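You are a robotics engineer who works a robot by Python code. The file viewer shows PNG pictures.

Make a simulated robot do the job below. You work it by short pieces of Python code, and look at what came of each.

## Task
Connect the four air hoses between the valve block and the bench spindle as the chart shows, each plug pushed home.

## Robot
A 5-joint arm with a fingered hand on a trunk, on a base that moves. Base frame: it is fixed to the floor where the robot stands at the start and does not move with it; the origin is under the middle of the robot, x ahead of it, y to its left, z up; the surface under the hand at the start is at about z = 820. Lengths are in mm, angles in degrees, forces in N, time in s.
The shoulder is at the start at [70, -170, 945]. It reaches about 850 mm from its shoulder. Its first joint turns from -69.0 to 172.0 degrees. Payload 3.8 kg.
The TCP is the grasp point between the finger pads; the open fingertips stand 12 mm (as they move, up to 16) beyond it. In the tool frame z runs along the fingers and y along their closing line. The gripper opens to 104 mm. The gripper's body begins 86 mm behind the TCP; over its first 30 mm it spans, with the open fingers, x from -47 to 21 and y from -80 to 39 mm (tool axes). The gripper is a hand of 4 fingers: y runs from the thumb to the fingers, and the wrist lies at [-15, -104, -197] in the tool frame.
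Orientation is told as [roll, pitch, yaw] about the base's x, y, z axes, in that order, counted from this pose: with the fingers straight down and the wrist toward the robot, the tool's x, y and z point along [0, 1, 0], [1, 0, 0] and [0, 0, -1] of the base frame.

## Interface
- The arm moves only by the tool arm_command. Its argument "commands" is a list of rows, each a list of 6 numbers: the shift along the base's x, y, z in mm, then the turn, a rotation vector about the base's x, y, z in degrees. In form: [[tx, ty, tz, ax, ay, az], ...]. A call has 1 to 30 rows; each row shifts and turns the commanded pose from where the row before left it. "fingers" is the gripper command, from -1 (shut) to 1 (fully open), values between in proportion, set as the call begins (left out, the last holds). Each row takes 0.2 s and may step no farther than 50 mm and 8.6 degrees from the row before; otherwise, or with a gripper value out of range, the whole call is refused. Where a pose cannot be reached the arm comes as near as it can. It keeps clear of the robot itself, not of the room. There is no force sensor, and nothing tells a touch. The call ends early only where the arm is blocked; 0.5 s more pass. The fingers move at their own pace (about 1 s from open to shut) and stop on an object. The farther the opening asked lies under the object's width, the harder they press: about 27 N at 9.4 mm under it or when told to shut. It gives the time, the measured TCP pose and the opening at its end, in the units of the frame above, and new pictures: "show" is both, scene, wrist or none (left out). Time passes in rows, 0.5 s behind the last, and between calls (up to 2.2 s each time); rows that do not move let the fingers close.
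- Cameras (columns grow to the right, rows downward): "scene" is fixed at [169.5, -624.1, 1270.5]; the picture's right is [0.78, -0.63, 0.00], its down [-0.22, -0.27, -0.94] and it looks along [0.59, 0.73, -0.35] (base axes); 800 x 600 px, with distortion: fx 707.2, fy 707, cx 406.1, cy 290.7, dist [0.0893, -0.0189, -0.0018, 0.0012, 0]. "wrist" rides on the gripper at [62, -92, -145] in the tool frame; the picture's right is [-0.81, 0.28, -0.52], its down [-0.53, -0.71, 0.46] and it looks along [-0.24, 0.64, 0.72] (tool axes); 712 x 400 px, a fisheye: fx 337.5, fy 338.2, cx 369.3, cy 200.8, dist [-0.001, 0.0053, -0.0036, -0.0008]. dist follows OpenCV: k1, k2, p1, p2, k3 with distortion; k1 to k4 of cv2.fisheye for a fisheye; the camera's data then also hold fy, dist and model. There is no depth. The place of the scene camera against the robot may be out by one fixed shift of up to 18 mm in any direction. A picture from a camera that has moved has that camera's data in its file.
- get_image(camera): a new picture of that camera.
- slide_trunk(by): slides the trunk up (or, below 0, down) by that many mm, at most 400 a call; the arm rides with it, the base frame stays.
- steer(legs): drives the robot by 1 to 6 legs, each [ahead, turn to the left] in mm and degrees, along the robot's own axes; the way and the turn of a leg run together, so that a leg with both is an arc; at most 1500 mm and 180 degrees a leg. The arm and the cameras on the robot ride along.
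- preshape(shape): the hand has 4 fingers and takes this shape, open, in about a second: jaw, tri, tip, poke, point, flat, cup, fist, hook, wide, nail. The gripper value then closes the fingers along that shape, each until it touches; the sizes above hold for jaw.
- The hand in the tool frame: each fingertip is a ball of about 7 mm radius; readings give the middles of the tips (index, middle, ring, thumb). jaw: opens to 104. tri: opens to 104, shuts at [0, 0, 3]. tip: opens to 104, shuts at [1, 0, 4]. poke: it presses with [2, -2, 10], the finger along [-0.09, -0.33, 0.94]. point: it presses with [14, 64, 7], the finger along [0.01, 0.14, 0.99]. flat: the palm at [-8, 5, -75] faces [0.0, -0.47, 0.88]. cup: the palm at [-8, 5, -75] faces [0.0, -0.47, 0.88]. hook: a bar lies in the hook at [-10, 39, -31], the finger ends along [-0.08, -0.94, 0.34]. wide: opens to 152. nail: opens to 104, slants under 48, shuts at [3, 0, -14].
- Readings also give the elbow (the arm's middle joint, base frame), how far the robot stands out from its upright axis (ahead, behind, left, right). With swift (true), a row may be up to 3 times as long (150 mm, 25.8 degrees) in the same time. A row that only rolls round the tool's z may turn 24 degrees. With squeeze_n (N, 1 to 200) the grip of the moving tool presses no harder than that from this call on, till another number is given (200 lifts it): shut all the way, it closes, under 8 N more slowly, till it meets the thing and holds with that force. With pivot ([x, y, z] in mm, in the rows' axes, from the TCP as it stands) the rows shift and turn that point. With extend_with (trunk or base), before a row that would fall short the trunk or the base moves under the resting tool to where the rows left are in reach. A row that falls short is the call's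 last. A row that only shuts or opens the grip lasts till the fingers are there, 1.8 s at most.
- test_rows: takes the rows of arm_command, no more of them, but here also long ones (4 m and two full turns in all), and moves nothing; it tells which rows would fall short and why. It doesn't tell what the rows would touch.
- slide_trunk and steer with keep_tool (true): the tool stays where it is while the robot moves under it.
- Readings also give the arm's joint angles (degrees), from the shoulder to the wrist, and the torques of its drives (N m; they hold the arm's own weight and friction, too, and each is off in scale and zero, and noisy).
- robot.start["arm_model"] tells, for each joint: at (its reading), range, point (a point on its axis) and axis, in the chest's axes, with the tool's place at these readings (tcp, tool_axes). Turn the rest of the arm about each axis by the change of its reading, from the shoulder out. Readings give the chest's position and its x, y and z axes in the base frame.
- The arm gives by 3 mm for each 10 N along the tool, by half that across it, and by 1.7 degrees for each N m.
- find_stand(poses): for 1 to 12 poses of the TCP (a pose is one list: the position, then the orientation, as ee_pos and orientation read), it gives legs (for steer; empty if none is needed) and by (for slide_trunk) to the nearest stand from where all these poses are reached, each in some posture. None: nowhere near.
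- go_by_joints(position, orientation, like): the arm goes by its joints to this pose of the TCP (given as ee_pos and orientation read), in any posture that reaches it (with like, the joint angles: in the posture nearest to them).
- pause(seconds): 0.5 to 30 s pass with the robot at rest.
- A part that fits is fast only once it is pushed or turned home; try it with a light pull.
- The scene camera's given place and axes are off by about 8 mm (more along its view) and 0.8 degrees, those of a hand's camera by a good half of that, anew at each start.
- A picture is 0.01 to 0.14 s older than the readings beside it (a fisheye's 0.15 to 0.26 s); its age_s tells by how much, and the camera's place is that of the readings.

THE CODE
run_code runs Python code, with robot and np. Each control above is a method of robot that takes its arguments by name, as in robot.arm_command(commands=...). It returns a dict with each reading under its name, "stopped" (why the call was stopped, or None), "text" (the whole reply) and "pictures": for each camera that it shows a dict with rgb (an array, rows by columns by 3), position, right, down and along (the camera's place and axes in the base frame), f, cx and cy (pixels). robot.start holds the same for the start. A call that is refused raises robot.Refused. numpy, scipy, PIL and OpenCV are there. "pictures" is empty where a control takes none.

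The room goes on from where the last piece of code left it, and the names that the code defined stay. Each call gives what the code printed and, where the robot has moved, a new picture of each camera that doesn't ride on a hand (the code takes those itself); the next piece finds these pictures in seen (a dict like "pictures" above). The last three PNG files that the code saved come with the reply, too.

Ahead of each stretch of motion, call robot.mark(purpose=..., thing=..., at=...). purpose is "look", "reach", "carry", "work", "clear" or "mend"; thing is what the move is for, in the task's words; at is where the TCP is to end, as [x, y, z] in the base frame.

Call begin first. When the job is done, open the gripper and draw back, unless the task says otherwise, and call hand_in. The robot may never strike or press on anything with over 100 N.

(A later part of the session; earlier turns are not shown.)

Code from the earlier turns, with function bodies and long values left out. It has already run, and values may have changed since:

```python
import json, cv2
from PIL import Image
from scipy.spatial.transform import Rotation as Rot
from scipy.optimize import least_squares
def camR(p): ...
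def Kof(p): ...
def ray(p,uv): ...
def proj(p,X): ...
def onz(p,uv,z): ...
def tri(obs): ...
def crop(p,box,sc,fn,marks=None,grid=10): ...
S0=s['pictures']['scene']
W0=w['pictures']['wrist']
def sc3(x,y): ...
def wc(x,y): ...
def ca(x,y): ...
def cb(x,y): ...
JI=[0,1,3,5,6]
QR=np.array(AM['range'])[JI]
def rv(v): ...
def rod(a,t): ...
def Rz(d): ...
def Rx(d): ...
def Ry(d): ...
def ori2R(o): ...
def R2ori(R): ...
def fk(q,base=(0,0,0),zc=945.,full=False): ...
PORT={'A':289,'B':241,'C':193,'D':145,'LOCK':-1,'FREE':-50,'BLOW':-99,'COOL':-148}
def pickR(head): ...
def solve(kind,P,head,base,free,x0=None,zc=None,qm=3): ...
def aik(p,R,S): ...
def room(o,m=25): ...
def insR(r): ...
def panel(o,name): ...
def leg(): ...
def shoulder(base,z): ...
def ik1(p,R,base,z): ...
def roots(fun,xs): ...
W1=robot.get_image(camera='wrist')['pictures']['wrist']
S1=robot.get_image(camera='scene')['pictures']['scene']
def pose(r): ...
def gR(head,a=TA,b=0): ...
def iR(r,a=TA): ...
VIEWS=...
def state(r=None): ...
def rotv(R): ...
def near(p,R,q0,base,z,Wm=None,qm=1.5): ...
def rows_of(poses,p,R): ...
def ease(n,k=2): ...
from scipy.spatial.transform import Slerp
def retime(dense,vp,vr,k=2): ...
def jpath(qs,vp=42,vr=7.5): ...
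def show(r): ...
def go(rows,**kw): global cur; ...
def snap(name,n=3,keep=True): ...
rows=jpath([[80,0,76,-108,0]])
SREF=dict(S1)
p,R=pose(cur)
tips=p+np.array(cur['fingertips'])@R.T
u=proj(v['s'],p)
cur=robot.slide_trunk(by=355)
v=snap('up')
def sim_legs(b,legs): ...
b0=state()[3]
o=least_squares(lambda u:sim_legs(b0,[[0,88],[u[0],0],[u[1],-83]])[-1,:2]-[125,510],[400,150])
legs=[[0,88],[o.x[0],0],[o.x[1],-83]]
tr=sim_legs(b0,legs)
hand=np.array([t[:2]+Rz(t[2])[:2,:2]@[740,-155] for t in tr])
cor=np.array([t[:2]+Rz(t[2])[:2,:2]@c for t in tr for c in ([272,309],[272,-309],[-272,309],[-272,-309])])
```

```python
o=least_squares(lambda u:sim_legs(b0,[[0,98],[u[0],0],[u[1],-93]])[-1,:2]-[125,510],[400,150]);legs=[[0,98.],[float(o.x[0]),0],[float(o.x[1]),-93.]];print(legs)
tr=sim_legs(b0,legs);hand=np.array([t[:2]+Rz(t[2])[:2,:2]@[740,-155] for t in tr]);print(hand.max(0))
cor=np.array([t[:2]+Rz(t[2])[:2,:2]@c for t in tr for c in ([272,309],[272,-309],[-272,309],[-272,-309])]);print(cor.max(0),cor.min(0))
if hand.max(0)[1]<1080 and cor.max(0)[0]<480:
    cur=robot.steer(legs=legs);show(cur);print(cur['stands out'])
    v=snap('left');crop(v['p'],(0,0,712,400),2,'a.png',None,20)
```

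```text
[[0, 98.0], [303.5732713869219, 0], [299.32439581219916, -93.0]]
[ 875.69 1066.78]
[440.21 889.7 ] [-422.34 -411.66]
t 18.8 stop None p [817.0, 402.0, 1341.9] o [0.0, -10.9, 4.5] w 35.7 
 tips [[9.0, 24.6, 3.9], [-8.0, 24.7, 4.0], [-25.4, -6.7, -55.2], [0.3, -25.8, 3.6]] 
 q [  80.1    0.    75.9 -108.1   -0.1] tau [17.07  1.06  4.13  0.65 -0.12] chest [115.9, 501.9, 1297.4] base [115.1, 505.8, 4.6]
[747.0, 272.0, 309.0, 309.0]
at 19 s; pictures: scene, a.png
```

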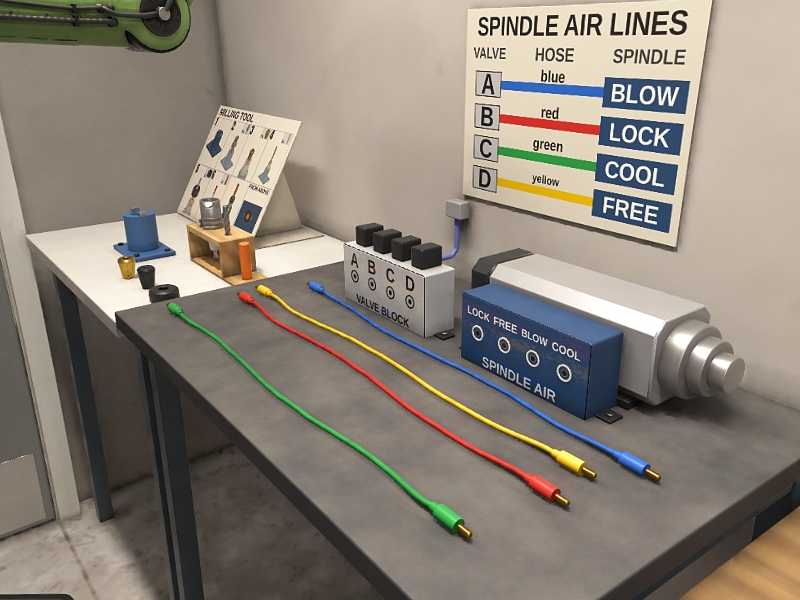

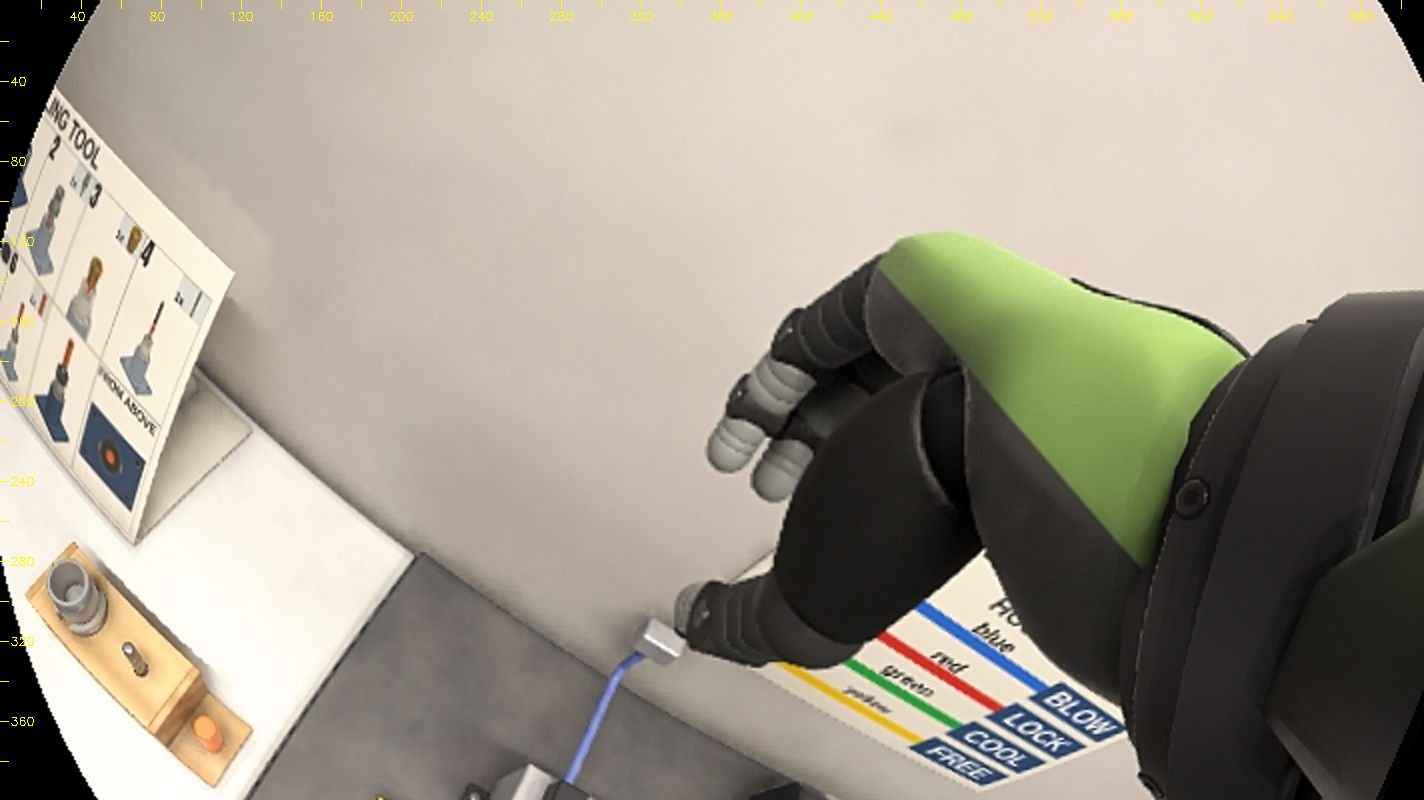

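```python
def rect(p,C,ey=(0,-1,0),ez=(0,0,-1),half=16,res=4,hz=None):
    hz=hz or half
    a=np.arange(-half*res,half*res+1)/res;b=np.arange(-hz*res,hz*res+1)/res;A,B=np.meshgrid(a,b)
    X=np.array(C)+A[...,None]*np.array(ey)+B[...,None]*np.array(ez)
    uv=proj(p,X.reshape(-1,3)).reshape(*A.shape,2).astype(np.float32)
    return cv2.remap(p['rgb'],uv[...,0],uv[...,1],cv2.INTER_CUBIC)
def gray(im): return cv2.cvtColor(im,cv2.COLOR_RGB2GRAY).astype(np.float32)
FX=799.
P3={k:np.array([FX,y,872.]) for k,y in zip(PORT,[292,244,196,148,2,-47,-97,-146])}
def sheet(ims,fn,cols=8):
    h=max(i.shape[0] for i in ims);w_=max(i.shape[1] for i in ims);n=-(-len(ims)//cols)
    o=np.zeros((n*(h+2),cols*(w_+2),3),np.uint8)
    for j,i in enumerate(ims): o[(j//cols)*(h+2):(j//cols)*(h+2)+i.shape[0],(j%cols)*(w_+2):(j%cols)*(w_+2)+i.shape[1]]=i
    Image.fromarray(o).save(fn)
ims=[rect(p,P3[k],half=22,res=4) for p in [SREF]+[V['p'] for V in VIEWS[:3]] for k in P3]
sheet(ims,'a.png')
sheet([rect(p,[1000,0,1140],half=260,hz=230,res=1) for p in [SREF]+[VIEWS[i]['p'] for i in (0,1,2,3)]],'b.png',3)
```

```text
at 19 s; pictures: a.png, b.png
```

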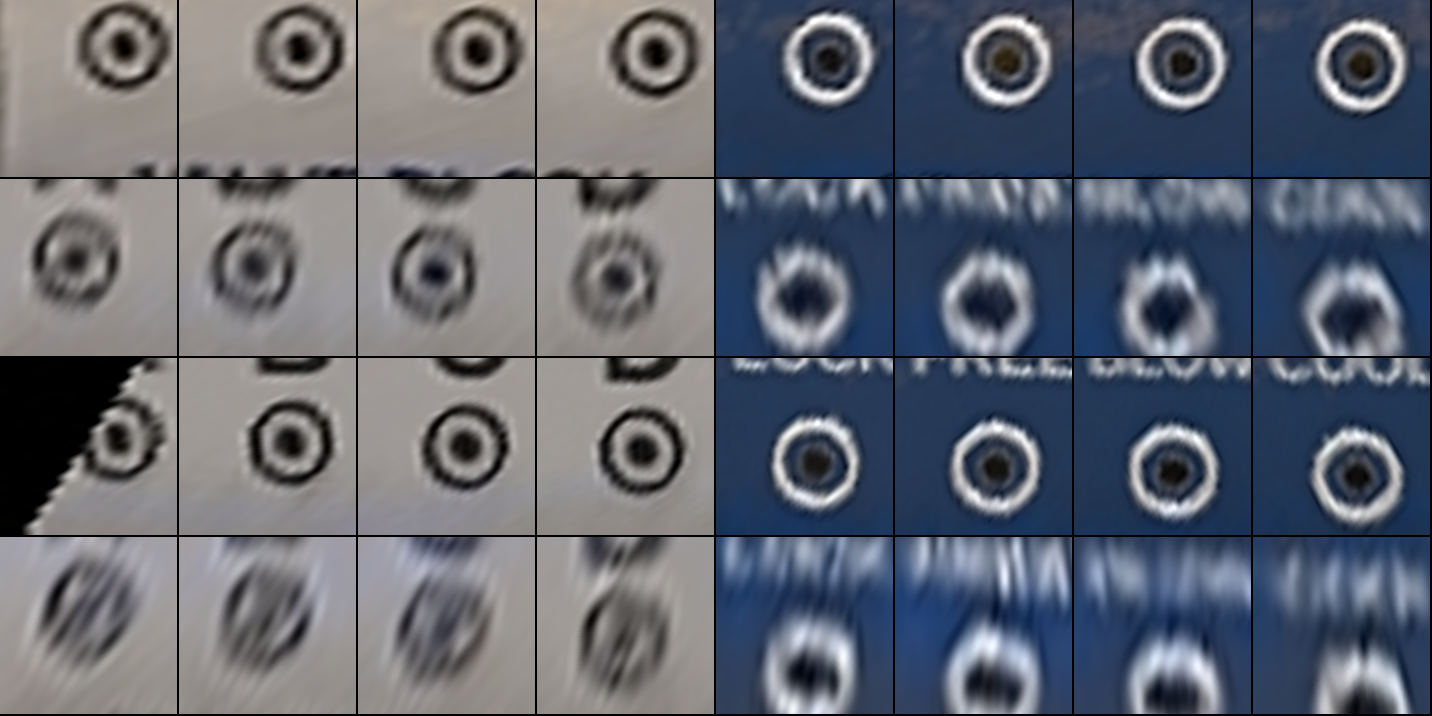

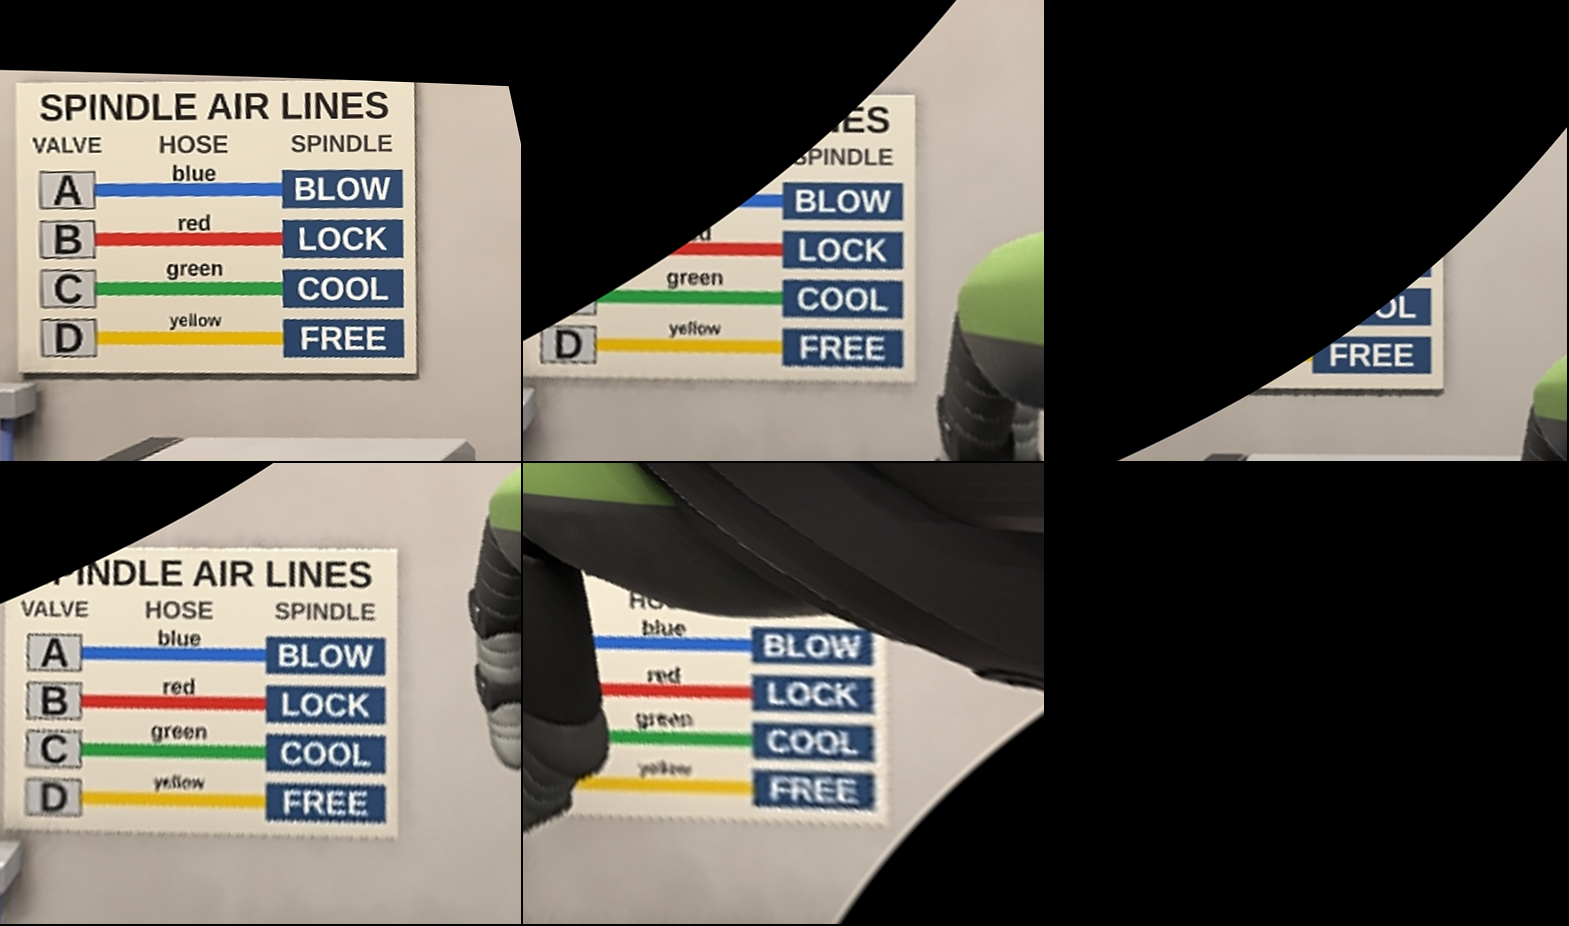

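```python
from scipy.ndimage import gaussian_filter
CAL=dict(w=np.zeros(6),s=np.zeros(6),v={})
def adj(p,d,dv=None):
    """correct a camera: d=(shift, rotvec deg) in the camera's own axes"""
    C=camR(p);U,_,Vt=np.linalg.svd(C);C=U@Vt
    pos=p['position']+C.T@d[:3];C=rv(d[3:]).T@C
    if dv is not None: pos=pos+dv[:3];C=C@rv(dv[3:]).T
    o=dict(p);o.update(position=pos,right=C[0],down=C[1],along=C[2]);return o
def cW(i,own=True):
    i=i%len(VIEWS);return adj(VIEWS[i]['p'],CAL['w'],CAL['v'].get(i) if own else None)
def cS(p=None): return adj(SREF if p is None else p,CAL['s'])
def subpk(m):
    j,i=np.unravel_index(m.argmax(),m.shape)
    if not(0<i<m.shape[1]-1 and 0<j<m.shape[0]-1): return None
    f=lambda a,b,c:(a-c)/(2*(a-2*b+c))
    return i+f(*m[j,i-1:i+2]),j+f(*m[j-1:j+2,i]),m[j,i]
def ringT(white,res=4,half=13):
    a=np.arange(-half*res,half*res+1)/res;r=np.hypot(*np.meshgrid(a,a))
    T=(np.abs(r-10)<1.3)*(1. if white else -1.)-(r<3.8)*(.25 if white else 1.)
    return gaussian_filter(T,res*.8).astype(np.float32)
def find_ring(p,k,X,srch=12):
    res=4;g=gray(rect(p,X,half=13+srch,res=res));m=cv2.matchTemplate(g,ringT(k not in 'ABCD'),cv2.TM_CCOEFF_NORMED);o=subpk(m)
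    if o is None: return None
    Y=np.array(X)+np.array([0,-(o[0]/res-srch),-(o[1]/res-srch)]);return proj(p,Y),o[2],Y
def find_patch(p,pref,X,hw,hh,srch=25,res=1):
    T=gaussian_filter(gray(rect(pref,X,half=hw,hz=hh,res=res)),.8*res);g=gaussian_filter(gray(rect(p,X,half=hw+srch,hz=hh+srch,res=res)),.8*res)
    o=subpk(cv2.matchTemplate(g,T,cv2.TM_CCOEFF_NORMED))
    if o is None: return None
    Y=np.array(X)+np.array([0,-(o[0]/res-srch),-(o[1]/res-srch)]);return proj(p,Y),o[2],Y
OBS={} # (view,name)->(uv,sigma); view 's' = scene
def inview(p,X,m=12):
    u=proj(p,X);c=camR(p)@(X-p['position']);h,w_=p['rgb'].shape[:2]
    return c[2]>0 and m<u[0]<w_-m and m<u[1]<h-m and (p['model']!='fisheye' or np.hypot(u[0]-369,u[1]-200)<352)
CH={'cA':(68,190,32,24),'cB':(68,239,32,24),'cC':(68,289,32,24),'cD':(68,338,32,24),'cBL':(342,189,64,24),'cLO':(342,239,64,24),'cCO':(342,289,64,24),'cFR':(342,338,64,24),'cg':(194,275,36,24),'cy':(194,327,36,22),'cb':(194,182,36,20),'cES':(345,124,50,36),'cAIR':(235,107,45,20)}
for k,(u,v_,hw,hh) in CH.items():
    X=np.array([1000,260-u,1140+230-v_],float);P3[k]=X;OBS['s',k]=(proj(SREF,X),.15)
def observe(i,srch=12,thr=.72,verbose=True):
    p=cS() if i=='s' else cW(i);out=[]
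    for k in PORT:
        if not inview(p,P3[k]) or p['position'][0]>P3[k][0]-40: continue
        o=find_ring(p,k,P3[k],srch)
        if o and o[1]>thr: OBS[i,k]=(o[0],.15 if o[1]>.85 else .3);out.append(f'{k}:{o[1]:.2f}')
    if i!='s':
      for k,(u,v_,hw,hh) in CH.items():
        if not all(inview(p,P3[k]+[0,a*hw,b*hh],2) for a in(-1,1) for b in(-1,1)): continue
        o=find_patch(p,cS(),P3[k],hw,hh,2*srch)
        if o and o[1]>.85: OBS[i,k]=(o[0]+0,.25);out.append(f'{k}:{o[1]:.2f}')
    if verbose: print(i,out)
for i in ['s',0,1,2,3]: observe(i,14,.6)
for k,a,b in [('vTL',sc3(73,130),wc(441,120)),('vTR',sc3(315,232),wc(819,391)),('vBR',sc3(314,413),wc(787,523)),('vTRb',sc3(402,204),wc(898,309)),('sTL',sc3(428,277),wc(989,513)),('sBL',sc3(424,470),wc(935,622)),('sTR',sc3(815,435),wc(1447,803)),('sBR',sc3(797,659),wc(1338,881))]:
    OBS['s',k]=(np.array(a),.6);OBS[0,k]=(np.array(b),.6);P3[k]=tri([(S0,a),(W0,b)])[0]
h2=lambda x,y:np.array([x/2-.25,y/2-.25])
for k,a in {'vTR':(241,122),'vBR':(223,262),'vTRb':(316,86),'sTL':(355,201),'sBL':(321,340),'sBR':(646,553)}.items(): OBS[1,k]=(h2(*a),.7)
for k,a in {'vTL':(70,347),'vTR':(220,478),'vBR':(223,535),'vTRb':(257,440),'sTL':(289,546),'sBR':(478,703)}.items(): OBS[2,k]=(h2(*a),.8)
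for k,o in {'corner':{0:(268,61),2:(131,228),3:(421,553)},'ytip':{'s':cb(933,233),1:(742,749)},'btip':{'s':cb(1253,243),1:(815,699),2:(579,792)}}.items():
    for i,a in o.items(): OBS[i,k]=(np.array(a) if i=='s' else h2(*a),1.)
    P3[k]=tri([((SREF if i=='s' else VIEWS[i]['p']),OBS[i,k][0]) for i in o])[0]
EXTRA=[]
def BA(verbose=True,sv=(.6,.12)):
    names=[k for k in P3 if sum(1 for (i,n) in OBS if n==k)>=2];vs=sorted({i for i,n in OBS if i!='s'})
    x0=np.r_[CAL['w'],CAL['s'],np.concatenate([CAL['v'].get(i,np.zeros(6)) for i in vs]),np.concatenate([P3[k] for k in names])]
    grp={i:[n for (j,n) in OBS if j==i and n in names] for i in vs+['s']}
    UV={i:np.array([OBS[i,n][0] for n in g]) for i,g in grp.items()};SG={i:np.array([OBS[i,n][1] for n in g])[:,None] for i,g in grp.items()}
    def un(x): return x[:6],x[6:12],dict(zip(vs,x[12:12+6*len(vs)].reshape(-1,6))),dict(zip(names,x[12+6*len(vs):].reshape(-1,3)))
    def res(x,rep=False):
        w_,s_,dv,X=un(x);out=[w_/[3,3,4,.4,.4,.4],s_/[12,12,14,.8,.8,.8]]
        for i,g in grp.items():
            if not g: continue
            p=adj(SREF,s_) if i=='s' else adj(VIEWS[i]['p'],w_,dv[i])
            e=np.atleast_2d(proj(p,[X[n] for n in g]))-UV[i];out.append((e/SG[i]).ravel())
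            if rep: print(i,len(g),'rms',np.sqrt((e**2).mean()).round(2),'worst',g[np.abs(e/SG[i]).max(1).argmax()],e[np.abs(e/SG[i]).max(1).argmax()],'' if i=='s' else dv[i])
            if i!='s': out.append(dv[i]/np.repeat(sv,3))
        for G_ in (list('ABCD'),['LOCK','FREE','BLOW','COOL']):
            A=np.array([X[k] for k in G_]);out+=[np.diff(A,2,axis=0).ravel()/.05,(A[1:,2]-A[0,2])/.05]
        ch=np.array([X[k] for k in names if k in CH]);out.append((ch[:,0]-ch[:,0].mean())/.5)
        for f in EXTRA: out.append(np.atleast_1d(f(w_,s_,dv,X)))
        return np.concatenate(out)
    o=least_squares(res,x0,loss='soft_l1',f_scale=2,x_scale='jac',max_nfev=25)
    CAL['w'],CAL['s'],CAL['v'],X=un(o.x);P3.update(X)
    if verbose:
        res(o.x,True);sd=np.sqrt(np.diag(np.linalg.inv(o.jac.T@o.jac)));print('w',CAL['w'],sd[:6]);print('s',CAL['s'],sd[6:12])
        SD=un(sd)[3]
        for k in names:
            if k not in CH or k=='cFR': print(k,P3[k],SD[k])
BA()
```

```text
s ['A:0.88', 'B:0.87', 'C:0.88', 'D:0.90', 'LOCK:0.90', 'FREE:0.89', 'BLOW:0.91', 'COOL:0.92']
0 ['A:0.79', 'B:0.79', 'C:0.82', 'D:0.79', 'LOCK:0.82', 'FREE:0.82', 'BLOW:0.75', 'COOL:0.84', 'cBL:0.96', 'cLO:0.97', 'cCO:0.96', 'cFR:0.96', 'cy:0.93']
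1 ['C:0.84', 'D:0.85', 'LOCK:0.90', 'FREE:0.92', 'BLOW:0.93', 'COOL:0.92']
2 ['A:0.62', 'B:0.64', 'C:0.65', 'D:0.67', 'LOCK:0.76', 'cA:0.95', 'cB:0.95', 'cC:0.94', 'cD:0.94', 'cBL:0.96', 'cLO:0.96', 'cCO:0.95', 'cFR:0.94', 'cg:0.96', 'cy:0.91', 'cb:0.97', 'cES:0.94', 'cAIR:0.97']
3 []
0 22 rms 0.88 worst corner [ 5.48 -0.08] [-0.82  0.01  0.18 -0.28 -0.   -0.23]
1 14 rms 0.26 worst vTR [ 0.55 -0.83] [-2.73 -1.44  1.07  0.16 -0.1  -0.21]
2 26 rms 0.53 worst vTR [-0.85  2.17] [ 1.14  1.   -0.57 -0.08  0.05  0.04]
3 1 rms 1.19 worst corner [-1.55  0.66] [-0.18  0.1  -0.08  0.05  0.12  0.03]
s 31 rms 0.2 worst cA [-0.16 -0.03] 
w [-1.25 -2.79 -2.75  0.22  0.32 -0.32] [2.96 3.14 3.78 0.21 0.19 0.15]
s [ 6.14  9.74 15.22  0.19 -0.52 -0.06] [4.12 4.41 4.17 0.18 0.17 0.15]
A [802.22 294.25 871.95] [4.09 4.16 4.1 ]
B [801.53 245.22 871.96] [4.07 4.04 4.1 ]
C [800.84 196.19 871.95] [4.05 3.94 4.1 ]
D [800.16 147.16 871.95] [4.05 3.85 4.1 ]
LOCK [797.04  -0.66 873.01] [4.07 3.64 4.03]
FREE [796.13 -50.01 873.01] [4.07 3.62 4.03]
BLOW [795.23 -99.39 873.01] [4.08 3.61 4.03]
COOL [ 794.33 -148.78  873.02] [4.1  3.61 4.03]
cFR [1019.91  -60.71 1016.13] [4.24 3.83 4.02]
vTL [805.33 327.62 919.57] [4.24 4.6  4.33]
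vTR [804.15 116.47 916.91] [4.16 3.89 4.14]
vBR [800.4  112.08 825.4 ] [4.25 3.94 4.37]
vTRb [857.24 113.1  921.23] [4.23 3.94 4.16]
sTL [798.14  32.   920.78] [4.13 3.7  4.05]
sBL [800.13  32.24 823.84] [4.29 3.82 4.35]
sTR [ 798.18 -181.09  919.97] [4.22 3.7  4.06]
sBR [ 795.68 -183.85  826.04] [4.23 3.7  4.22]
corner [1037.17  514.1   802.99] [6.05 5.24 6.38]
ytip [ 708.   -264.42  831.08] [4.26 3.75 4.18]
btip [ 754.62 -305.89  832.24] [4.32 3.81 4.24]
at 19 s; pictures: none, as the robot has not moved
```

```python
for k in list(OBS):
    if k[1]=='corner': del OBS[k]
del P3['corner']
for V in VIEWS:
    p,R,q,b,z=state(V['r']);pf,Rf=fk(q,b,z)
    print(V['name'],'cam in ee',V['tR'].T@(V['p']['position']-V['tp']),rotv(camR(V['p'])@V['tR']@(camR(VIEWS[0]['p'])@VIEWS[0]['tR']).T),'| in fk',Rf.T@(V['p']['position']-pf),rotv(camR(V['p'])@Rf@(camR(VIEWS[0]['p'])@VIEWS[0]['tR']).T),'| ee-fk',p-pf,rotv(R@Rf.T))
YAW=0.
def BA(verbose=True,sv=(.6,.12),quiet=False):
    global YAW
    names=[k for k in P3 if sum(1 for (i,n) in OBS if n==k)>=2];vs=sorted({i for i,n in OBS if i!='s'})
    x0=np.r_[CAL['w'],CAL['s'],np.concatenate([CAL['v'].get(i,np.zeros(6)) for i in vs]),np.concatenate([P3[k] for k in names]),YAW]
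    grp={i:[n for (j,n) in OBS if j==i and n in names] for i in vs+['s']}
    UV={i:np.array([OBS[i,n][0] for n in g]) for i,g in grp.items()};SG={i:np.array([OBS[i,n][1] for n in g])[:,None] for i,g in grp.items()}
    def un(x): return x[:6],x[6:12],dict(zip(vs,x[12:12+6*len(vs)].reshape(-1,6))),dict(zip(names,x[12+6*len(vs):-1].reshape(-1,3)))
    def res(x,rep=False):
        w_,s_,dv,X=un(x);out=[w_/[3,3,4,.4,.4,.4],s_/[12,12,14,.8,.8,.8],[x[-1]/3]];n_=Rz(x[-1])[:,0]
        for i,g in grp.items():
            if not g: continue
            p=adj(SREF,s_) if i=='s' else adj(VIEWS[i]['p'],w_,dv[i])
            e=np.atleast_2d(proj(p,[X[n] for n in g]))-UV[i];out.append((e/SG[i]).ravel())
            if rep: print(i,len(g),'rms',np.sqrt((e**2).mean()).round(2),'worst',g[np.abs(e/SG[i]).max(1).argmax()],e[np.abs(e/SG[i]).max(1).argmax()],'' if i=='s' else dv[i])
            if i!='s': out.append(dv[i]/np.repeat(sv,3))
        for G_ in (list('ABCD'),['LOCK','FREE','BLOW','COOL']):
            A=np.array([X[k] for k in G_]);out+=[np.diff(A,2,axis=0).ravel()/.05,(A[1:,2]-A[0,2])/.05,[(A[3]-A[0])@n_/.3]]
        ch=np.array([X[k] for k in names if k in CH])@n_;out.append((ch-ch.mean())/.5)
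        for f in EXTRA: out.append(np.atleast_1d(f(w_,s_,dv,X)))
        return np.concatenate(out)
    o=least_squares(res,x0,loss='soft_l1',f_scale=2,x_scale='jac',max_nfev=25)
    CAL['w'],CAL['s'],CAL['v'],X=un(o.x);P3.update(X);YAW=o.x[-1]
    if verbose:
        res(o.x,True);sd=np.sqrt(np.diag(np.linalg.inv(o.jac.T@o.jac)));print('w',CAL['w'],sd[:6]);print('s',CAL['s'],sd[6:12],'yaw',YAW,sd[-1])
        SD=un(sd)[3]
        for k in names:
            if k in PORT or (not quiet and (k not in CH or k=='cFR')): print(k,P3[k],SD[k])
BA(False)
for i in ['s',0,1,2,3]: observe(i,6,.66)
BA()
```

```text
start cam in ee [  63.6  -90.7 -145.3] [-0. -0.  0.] | in fk [  61.79  -90.05 -144.6 ] [0.01 0.01 0.  ] | ee-fk [ 0.63 -1.8  -0.72] [0.   0.01 0.  ]
fold cam in ee [  61.35  -91.47 -145.44] [-0.1  -0.04 -0.15] | in fk [  61.17  -90.75 -145.21] [-0.07 -0.12 -0.03] | ee-fk [ 0.75 -0.47  0.05] [-0.15  0.01  0.01]
up cam in ee [  62.7   -91.97 -145.02] [ 0.06 -0.12 -0.  ] | in fk [  63.19  -92.75 -145.04] [ 0.13 -0.06  0.06] | ee-fk [-0.98  0.48 -0.33] [-0.03  0.11  0.03]
left cam in ee [  62.46  -90.83 -146.32] [-0.08 -0.16  0.03] | in fk [  62.25  -91.26 -147.01] [-0.04 -0.16 -0.07] | ee-fk [-0.64 -0.25  0.5 ] [ 0.07  0.02 -0.08]
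s ['A:0.91', 'B:0.90', 'C:0.90', 'D:0.91', 'LOCK:0.90', 'FREE:0.89', 'BLOW:0.90', 'COOL:0.91']
0 ['A:0.82', 'B:0.82', 'C:0.83', 'D:0.80', 'LOCK:0.82', 'FREE:0.82', 'BLOW:0.74', 'COOL:0.83', 'cBL:0.96', 'cLO:0.96', 'cCO:0.96', 'cFR:0.96', 'cy:0.94']
1 ['C:0.90', 'D:0.90', 'LOCK:0.91', 'FREE:0.93', 'BLOW:0.93', 'COOL:0.91']
2 ['C:0.66', 'D:0.68', 'LOCK:0.75', 'FREE:0.78', 'BLOW:0.77', 'COOL:0.77', 'cA:0.97', 'cB:0.96', 'cC:0.95', 'cD:0.94', 'cBL:0.95', 'cLO:0.95', 'cCO:0.94', 'cFR:0.93', 'cg:0.95', 'cy:0.91', 'cb:0.97', 'cES:0.96', 'cAIR:0.98']
3 ['cg:0.85', 'cb:0.92']
0 21 rms 0.2 worst sBL [-0.3   0.49] [-0.2  -0.22  0.34 -0.1  -0.02 -0.07]
1 14 rms 0.27 worst vTR [ 0.67 -0.78] [-0.22  0.    0.19  0.04  0.02  0.01]
2 28 rms 0.45 worst vTR [-0.75  2.35] [ 0.29  0.03 -0.38 -0.01 -0.04 -0.02]
3 2 rms 0.07 worst cb [-0.12 -0.03] [ 0.12  0.18 -0.13  0.06  0.    0.07]
s 31 rms 0.14 worst sTL [-0.59 -0.07] 
w [-0.26  1.1  -1.68  0.35  0.36  0.32] [2.84 2.74 3.53 0.16 0.18 0.14]
s [ 4.28 12.86  9.72  0.25 -0.28  0.18] [4.03 3.63 3.5  0.12 0.21 0.13] yaw -1.4492022180590187 0.21756632816338106
A [809.13 299.21 867.8 ] [3.77 3.63 3.46]
B [807.88 249.35 867.8 ] [3.7  3.56 3.46]
C [806.65 199.49 867.8 ] [3.65 3.5  3.46]
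D [805.41 149.63 867.8 ] [3.6  3.46 3.46]
LOCK [801.39  -0.19 868.44] [3.52 3.36 3.43]
FREE [800.13 -50.06 868.43] [3.49 3.35 3.43]
BLOW [798.87 -99.94 868.43] [3.48 3.34 3.43]
COOL [ 797.61 -149.82  868.43] [3.48 3.34 3.43]
cFR [1023.85  -63.8  1013.75] [3.53 3.68 3.39]
vTL [812.34 332.48 916.3 ] [4.01 4.08 3.76]
vTR [808.5  117.49 913.81] [3.73 3.6  3.59]
vBR [805.53 114.25 820.74] [3.78 3.59 3.76]
vTRb [862.27 113.99 918.12] [3.77 3.64 3.58]
sTL [801.72  32.07 917.54] [3.65 3.44 3.51]
sBL [804.6   33.3  819.11] [3.77 3.52 3.74]
sTR [ 800.65 -182.91  915.88] [3.64 3.42 3.5 ]
sBR [ 799.05 -184.71  820.43] [3.6  3.4  3.61]
ytip [ 710.53 -265.66  825.21] [3.63 3.41 3.64]
btip [ 757.27 -307.63  826.06] [3.67 3.45 3.67]
at 19 s; pictures: none, as the robot has not moved
```

```python
def tipsW(V): return V['tp']+np.array(V['r']['fingertips'])@V['tR'].T
def circ(p,C,r=7,n=24):
    d=C-p['position'];d/=np.linalg.norm(d);a=np.cross(d,[0.1,0.2,1]);a/=np.linalg.norm(a);b=np.cross(d,a)
    t=np.linspace(0,2*np.pi,n,endpoint=False);return proj(p,C+r*(np.cos(t)[:,None]*a+np.sin(t)[:,None]*b))
def dots(p,box,sc,uvs,fn=None,col=(255,0,255),grid=10,gamma=1):
    im=p['rgb'] if gamma==1 else (255*(p['rgb']/255.)**gamma).astype(np.uint8)
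    c=crop(im,box,sc,None,None,grid);x0,y0=max(int(box[0]),0),max(int(box[1]),0)
    for u,v_ in np.vstack(uvs): cv2.circle(c,(int((u-x0+.5)*sc),int((v_-y0+.5)*sc)),1,col,-1)
    if fn: Image.fromarray(c).save(fn)
    return c
i=2;T=tipsW(VIEWS[i]);a=dots(cW(i),(335,200,415,330),7,[circ(cW(i),T[j]) for j in (0,1,3)])
i=0;T=tipsW(VIEWS[i]);b=dots(cW(i),(305,160,425,390),4,[circ(cW(i),T[j]) for j in (0,1,3)])
sheet([a,b],'a.png',2)
i=0;T=tipsW(VIEWS[i]);a=dots(cS(VIEWS[i]['s']),(310,20,455,115),9,[circ(cS(),T[j]) for j in (0,1,2,3)],'b.png')
i=1;T=tipsW(VIEWS[i]);a=dots(cS(VIEWS[i]['s']),(470,245,560,330),11,[circ(cS(),T[j]) for j in (0,1,2,3)],'c.png')
```

```text
at 19 s; pictures: a.png, b.png, c.png
```

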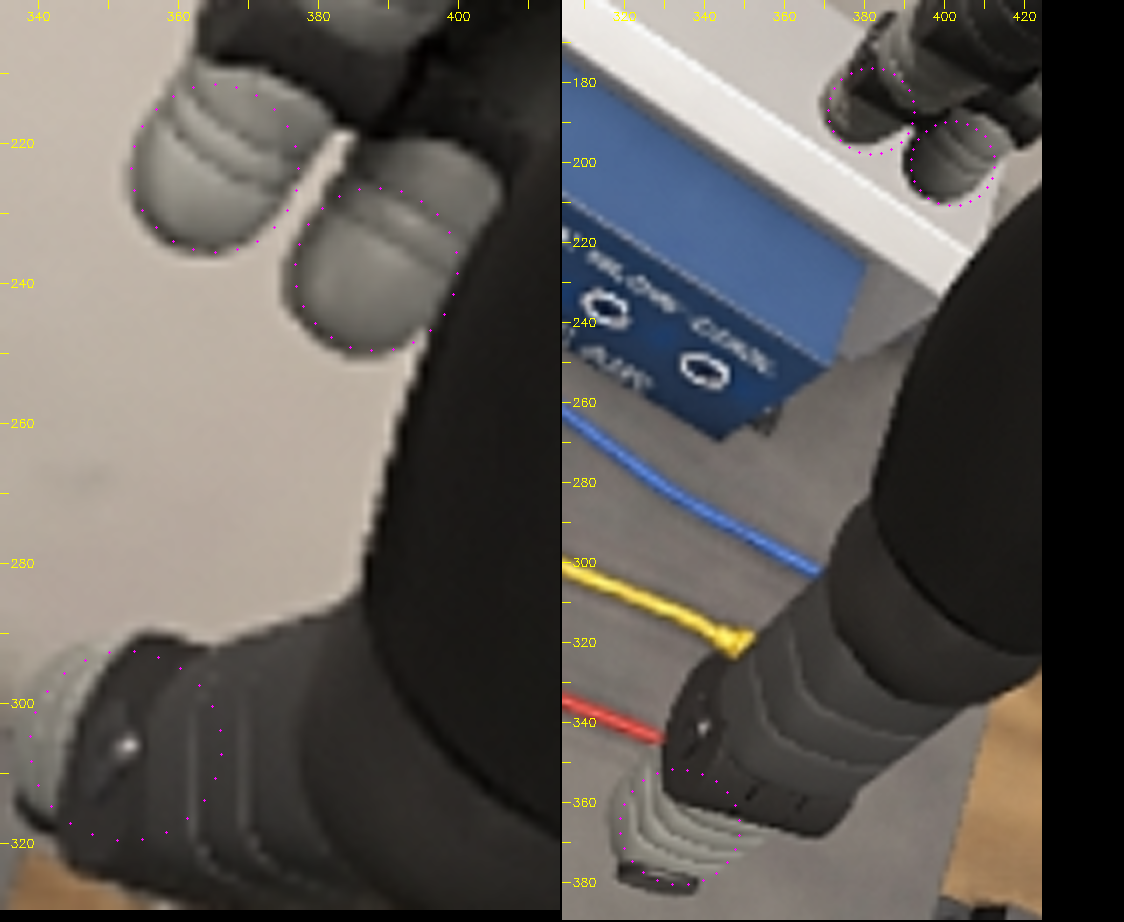

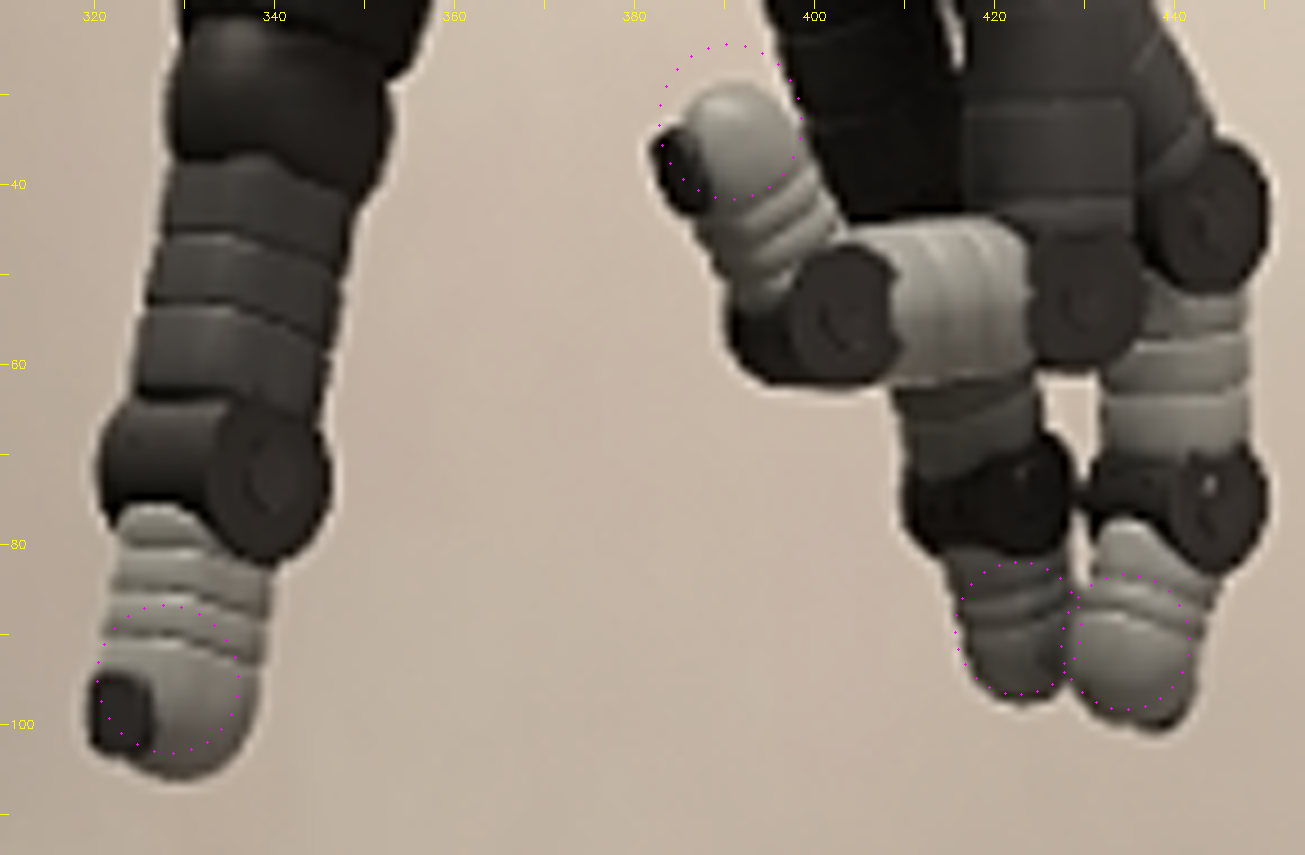

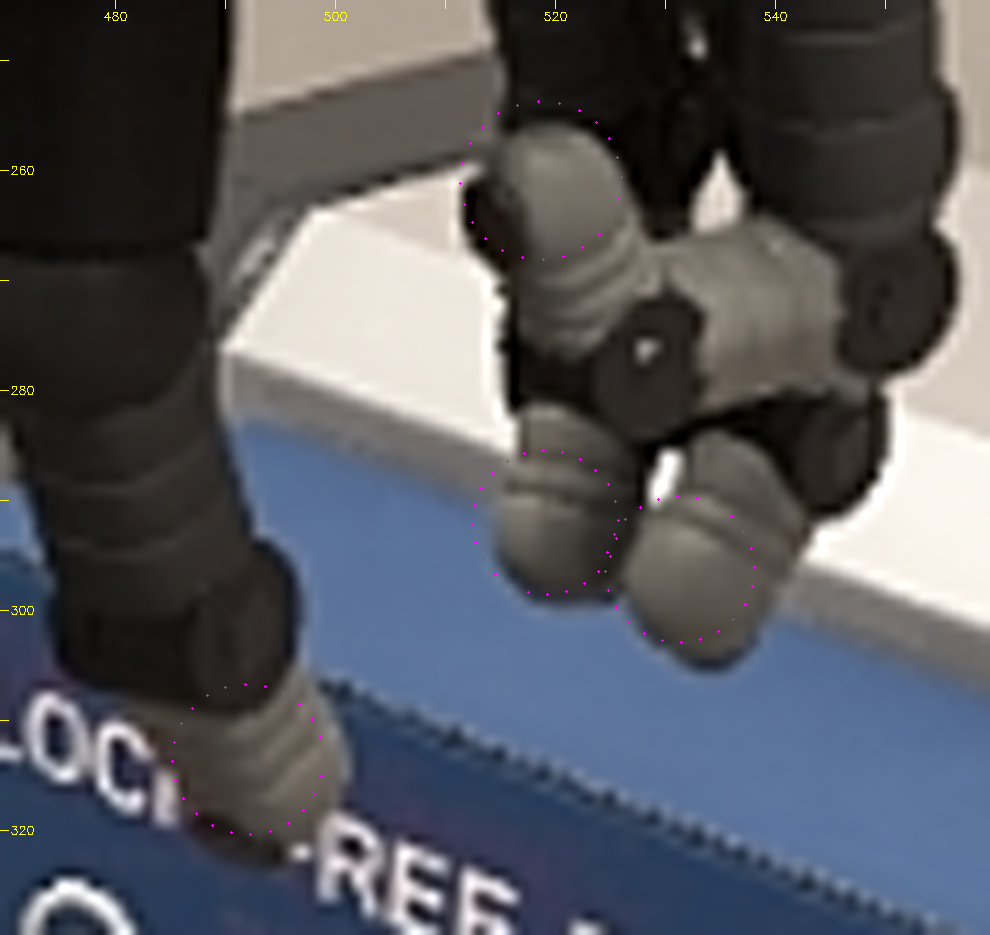

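```python
def ortho(M): U,_,Vt=np.linalg.svd(M);return U@Vt
M0p=np.array([62.3,-91.5,-145.4]);M0R=ortho(np.mean([camR(V['p'])@V['tR'] for V in VIEWS],0))
def fuse(V):
    raw=V.setdefault('raw',V['p']);pe,Re=pose(V['r'])
    Rc=ortho(camR(raw)).T@M0R;R=ortho(Rc+Re);pc=raw['position']-R@M0p
    V['tp']=(pe+pc)/2;V['tR']=R;C=M0R@R.T
    V['p']=dict(raw,position=V['tp']+R@M0p,right=C[0],down=C[1],along=C[2])
old={}
for i in (0,1):
    T=tipsW(VIEWS[i]);old[i]=proj(cS(),T)
old[2]=proj(cW(2),tipsW(VIEWS[2]))
TIPS_S={0:old[0]+np.array([[.3,1.3],[.9,1.8],[.8,2.3],[1.5,2.2]]),1:old[1]+np.array([[1.6,1.],[1.5,1.9],[.8,1.],[1.7,1.7]])}
TIPS_W=[(np.array(VIEWS[2]['r']['fingertips'])[:2],old[2][:2]+[-1.3,.7])]
for V in VIEWS: fuse(V)
def toolpose(i,dv=None):
    i=i%len(VIEWS);V=VIEWS[i];dv=CAL['v'].get(i,np.zeros(6)) if dv is None else dv
    R=rv(dv[3:])@V['tR'];return V['p']['position']+dv[:3]-R@M0p,R
def camT(w_=None):
    "wrist camera in the tool frame"
    return adj(dict(VIEWS[0]['p'],position=M0p,right=M0R[0],down=M0R[1],along=M0R[2]),CAL['w'] if w_ is None else w_)
def ex_tips(w_,s_,dv,X):
    out=[]
    for i,uv in TIPS_S.items():
        p,R=toolpose(i,dv[i]);out.append((proj(adj(SREF,s_),p+np.array(VIEWS[i]['r']['fingertips'])@R.T)-uv).ravel()/1.)
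    for T,uv in TIPS_W: out.append((proj(camT(w_),T)-uv).ravel()/1.)
    return np.concatenate(out)
EXTRA[:]=[ex_tips]
for k,a,b in [('bLf',ca(950,141),wc(303,201)),('yLf',ca(640,162),wc(138,261)),('rLf',ca(531,202),wc(91,330))]:
    OBS['s',k]=(np.array(a),1.);OBS[0,k]=(np.array(b),1.);P3[k]=tri([(cS(),a),(cW(0),b)])[0]
BA(sv=(.45,.08));print(ex_tips(CAL['w'],CAL['s'],CAL['v'],P3))
_snap=snap
def snap(name,n=3):
    V=_snap(name,n);fuse(V);return V
for k,a,b in [('bl',ca(950,141),ca(1035,183)),('ye',ca(640,162),ca(722,204)),('re',ca(531,202),ca(612,245)),('gr',ca(108,267),ca(183,314))]:
    A_,B_=onz(cS(),a,826.5),onz(cS(),b,826.5);print(k,A_,B_,np.degrees(np.arctan2(*(A_-B_)[[1,0]])))
```

```text
0 24 rms 0.21 worst sBL [-0.29  0.5 ] [-0.27 -0.1   0.14 -0.08  0.01 -0.01]
1 14 rms 0.27 worst vTR [ 0.69 -0.8 ] [-0.12 -0.03  0.29  0.08 -0.02  0.  ]
2 28 rms 0.45 worst vTR [-0.76  2.36] [ 0.23 -0.01 -0.41 -0.03  0.   -0.04]
3 2 rms 0.06 worst cb [-0.07 -0.08] [ 0.15  0.15 -0.02  0.03 -0.02  0.06]
s 34 rms 0.16 worst sTL [-0.61 -0.06] 
w [ 0.3   1.25 -3.6   0.43  0.25  0.24] [0.59 0.6  0.84 0.12 0.14 0.1 ]
s [ 4.82 10.82  8.17  0.2  -0.42  0.18] [2.08 1.51 1.54 0.1  0.16 0.1 ] yaw -1.3309470134109127 0.17023258255614032
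A [806.8  300.28 869.16] [1.33 1.35 0.94]
B [805.66 250.36 869.16] [1.23 1.23 0.94]
C [804.53 200.44 869.16] [1.14 1.13 0.94]
D [803.4  150.52 869.16] [1.06 1.05 0.94]
LOCK [799.77   0.67 869.83] [0.82 0.85 0.81]
FREE [798.63 -49.22 869.83] [0.78 0.79 0.81]
BLOW [797.5  -99.11 869.83] [0.77 0.74 0.81]
COOL [ 796.37 -149.    869.83] [0.78 0.72 0.81]
cFR [1022.63  -62.46 1014.97] [0.95 1.18 0.99]
vTL [809.97 333.62 917.65] [1.97 2.28 1.81]
vTR [806.56 118.34 915.23] [1.56 1.49 1.47]
vBR [803.62 115.18 822.07] [1.48 1.43 1.63]
vTRb [860.42 115.04 919.47] [1.61 1.46 1.38]
sTL [799.95  32.87 919.  ] [1.39 1.13 1.26]
sBL [802.88  34.19 820.46] [1.5  1.29 1.59]
sTR [ 799.51 -182.12  917.3 ] [1.33 1.04 1.18]
sBR [ 797.93 -183.88  821.75] [1.16 0.92 1.26]
ytip [ 709.57 -265.07  826.62] [1.39 1.1  1.44]
btip [ 756.44 -306.96  827.42] [1.49 1.11 1.48]
bLf [788.15 420.36 827.29] [3.32 4.79 3.52]
yLf [708.43 463.34 826.98] [2.95 4.91 3.44]
rLf [667.27 450.3  827.97] [2.68 4.56 3.27]
[ 0.71  0.44  0.07 -0.06  0.22 -0.19 -0.29 -0.25 -0.31  0.08 -0.22 -0.75  0.5   0.45 -0.42 -0.52 -0.01  0.26 -0.21  0.13]
bl [788.74 422.38 826.5 ] [788.76 375.34 826.5 ] 90.02327118535872
ye [708.53 464.89 826.5 ] [709.95 418.   826.5 ] 91.73342593717018
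re [668.48 454.42 826.5 ] [670.29 408.45 826.5 ] 92.24723112493653
gr [555.87 481.35 826.5 ] [557.95 434.9  826.5 ] 92.56422536833088
at 19 s; pictures: none, as the robot has not moved
```

```python
DIM=dict(Lp=17.,rp=3.1,Lb=30.,rb=7.2,Lr=9.,rr=4.8)
def dirv(h,e=0): return np.array([np.cos(np.radians(h))*np.cos(np.radians(e)),np.sin(np.radians(h))*np.cos(np.radians(e)),np.sin(np.radians(e))])
def plug_pts(p,F,d,D=None):
    D=D or DIM;v=F-p['position'];a=np.cross(d,v);a/=np.linalg.norm(a);b=np.cross(d,a);P=[]
    t=np.linspace(0,2*np.pi,20,endpoint=False);ring=np.cos(t)[:,None]*a+np.sin(t)[:,None]*b
    for s0,s1,r in [(0,D['Lp']-D['rp'],D['rp']),(-D['Lb'],0,D['rb']),(-D['Lb']-D['Lr'],-D['Lb'],D['rr'])]:
        for s_ in np.linspace(s0,s1,int((s1-s0)/3)+2): P+=[F+s_*d+r*a,F+s_*d-r*a]
    for s_,r in [(0,D['rb']),(-D['Lb'],D['rb']),(-D['Lb']-D['Lr'],D['rr'])]: P+=list(F+s_*d+r*ring)
    return np.vstack([proj(p,np.array(P)),circ(p,F+(D['Lp']-D['rp'])*d,D['rp'],12)])
def overlay(p,F,d,half=32,sc=8,gamma=1,extra=[]):
    u=proj(p,F-8*d);return dots(p,(u[0]-half,u[1]-half,u[0]+half,u[1]+half),sc,[plug_pts(p,F,d)]+extra,gamma=gamma)
def hit_cyl(o,Dr,F,d,s0,s1,r):
    w=o-F;wp=w-(w@d)*d;Dd=Dr@d;Dp=Dr-Dd[:,None]*d;A=(Dp**2).sum(1);B=Dp@wp;C=wp@wp-r*r;disc=B*B-A*C;ok=disc>0;sq=np.sqrt(np.maximum(disc,0))
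    t0,t1=(-B-sq)/A,(-B+sq)/A;Dd=np.where(np.abs(Dd)<1e-9,1e-9,Dd);ta,tb=(s0-w@d)/Dd,(s1-w@d)/Dd
    lo=np.maximum(t0,np.minimum(ta,tb));hi=np.minimum(t1,np.maximum(ta,tb));return np.where(ok&(lo<hi),lo,np.inf)
COL={'b':(-1,0,1),'r':(1,-.5,-.5),'g':(-.6,1,-.4),'y':(.5,.5,-1)}
def cmask(im,c):
    im=im.astype(float);s_=im.sum(2)+30;r,g,b=[im[...,i]/s_ for i in range(3)]
    return {'b':b-r,'r':r-g,'g':g-np.maximum(r,b),'y':np.minimum(r,g)-b}[c]
ims=[]
for k,f,t_ in [('g',cb(246,482),cb(302,526)),('r',cb(730,327),cb(790,367)),('y',cb(864,195),cb(926,230)),('b',cb(1182,201),cb(1246,240))]:
    F=onz(cS(),f,827);h={'g':-91,'r':-92.5,'y':-91,'b':-92}[k];print(k,F);ims.append(overlay(cS(),F,dirv(h),30,7))
    if k in 'yb': ims.append(overlay(cW(1),F,dirv(h),30,7))
sheet(ims,'a.png',3)
ims=[]
for k,F,h in [('b',[788.7,410,827],90),('y',[708.7,453,827],91.7),('r',[668.8,443,827],92)]:
    ims+=[overlay(cS(),np.array(F,float),dirv(h),16,12),overlay(cW(0),np.array(F,float),dirv(h),16,12)]
ims+=[overlay(cS(),np.array([556.2,470,827.]),dirv(92),16,12),overlay(cW(2),np.array([788.7,410,827.]),dirv(90),16,12)]
sheet(ims,'b.png',4)
```

```text
g [ 548.44 -234.5   827.  ]
r [ 652.96 -260.    827.  ]
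y [ 708.72 -248.56  827.  ]
b [ 757.74 -289.79  827.  ]
at 19 s; pictures: a.png, b.png
```

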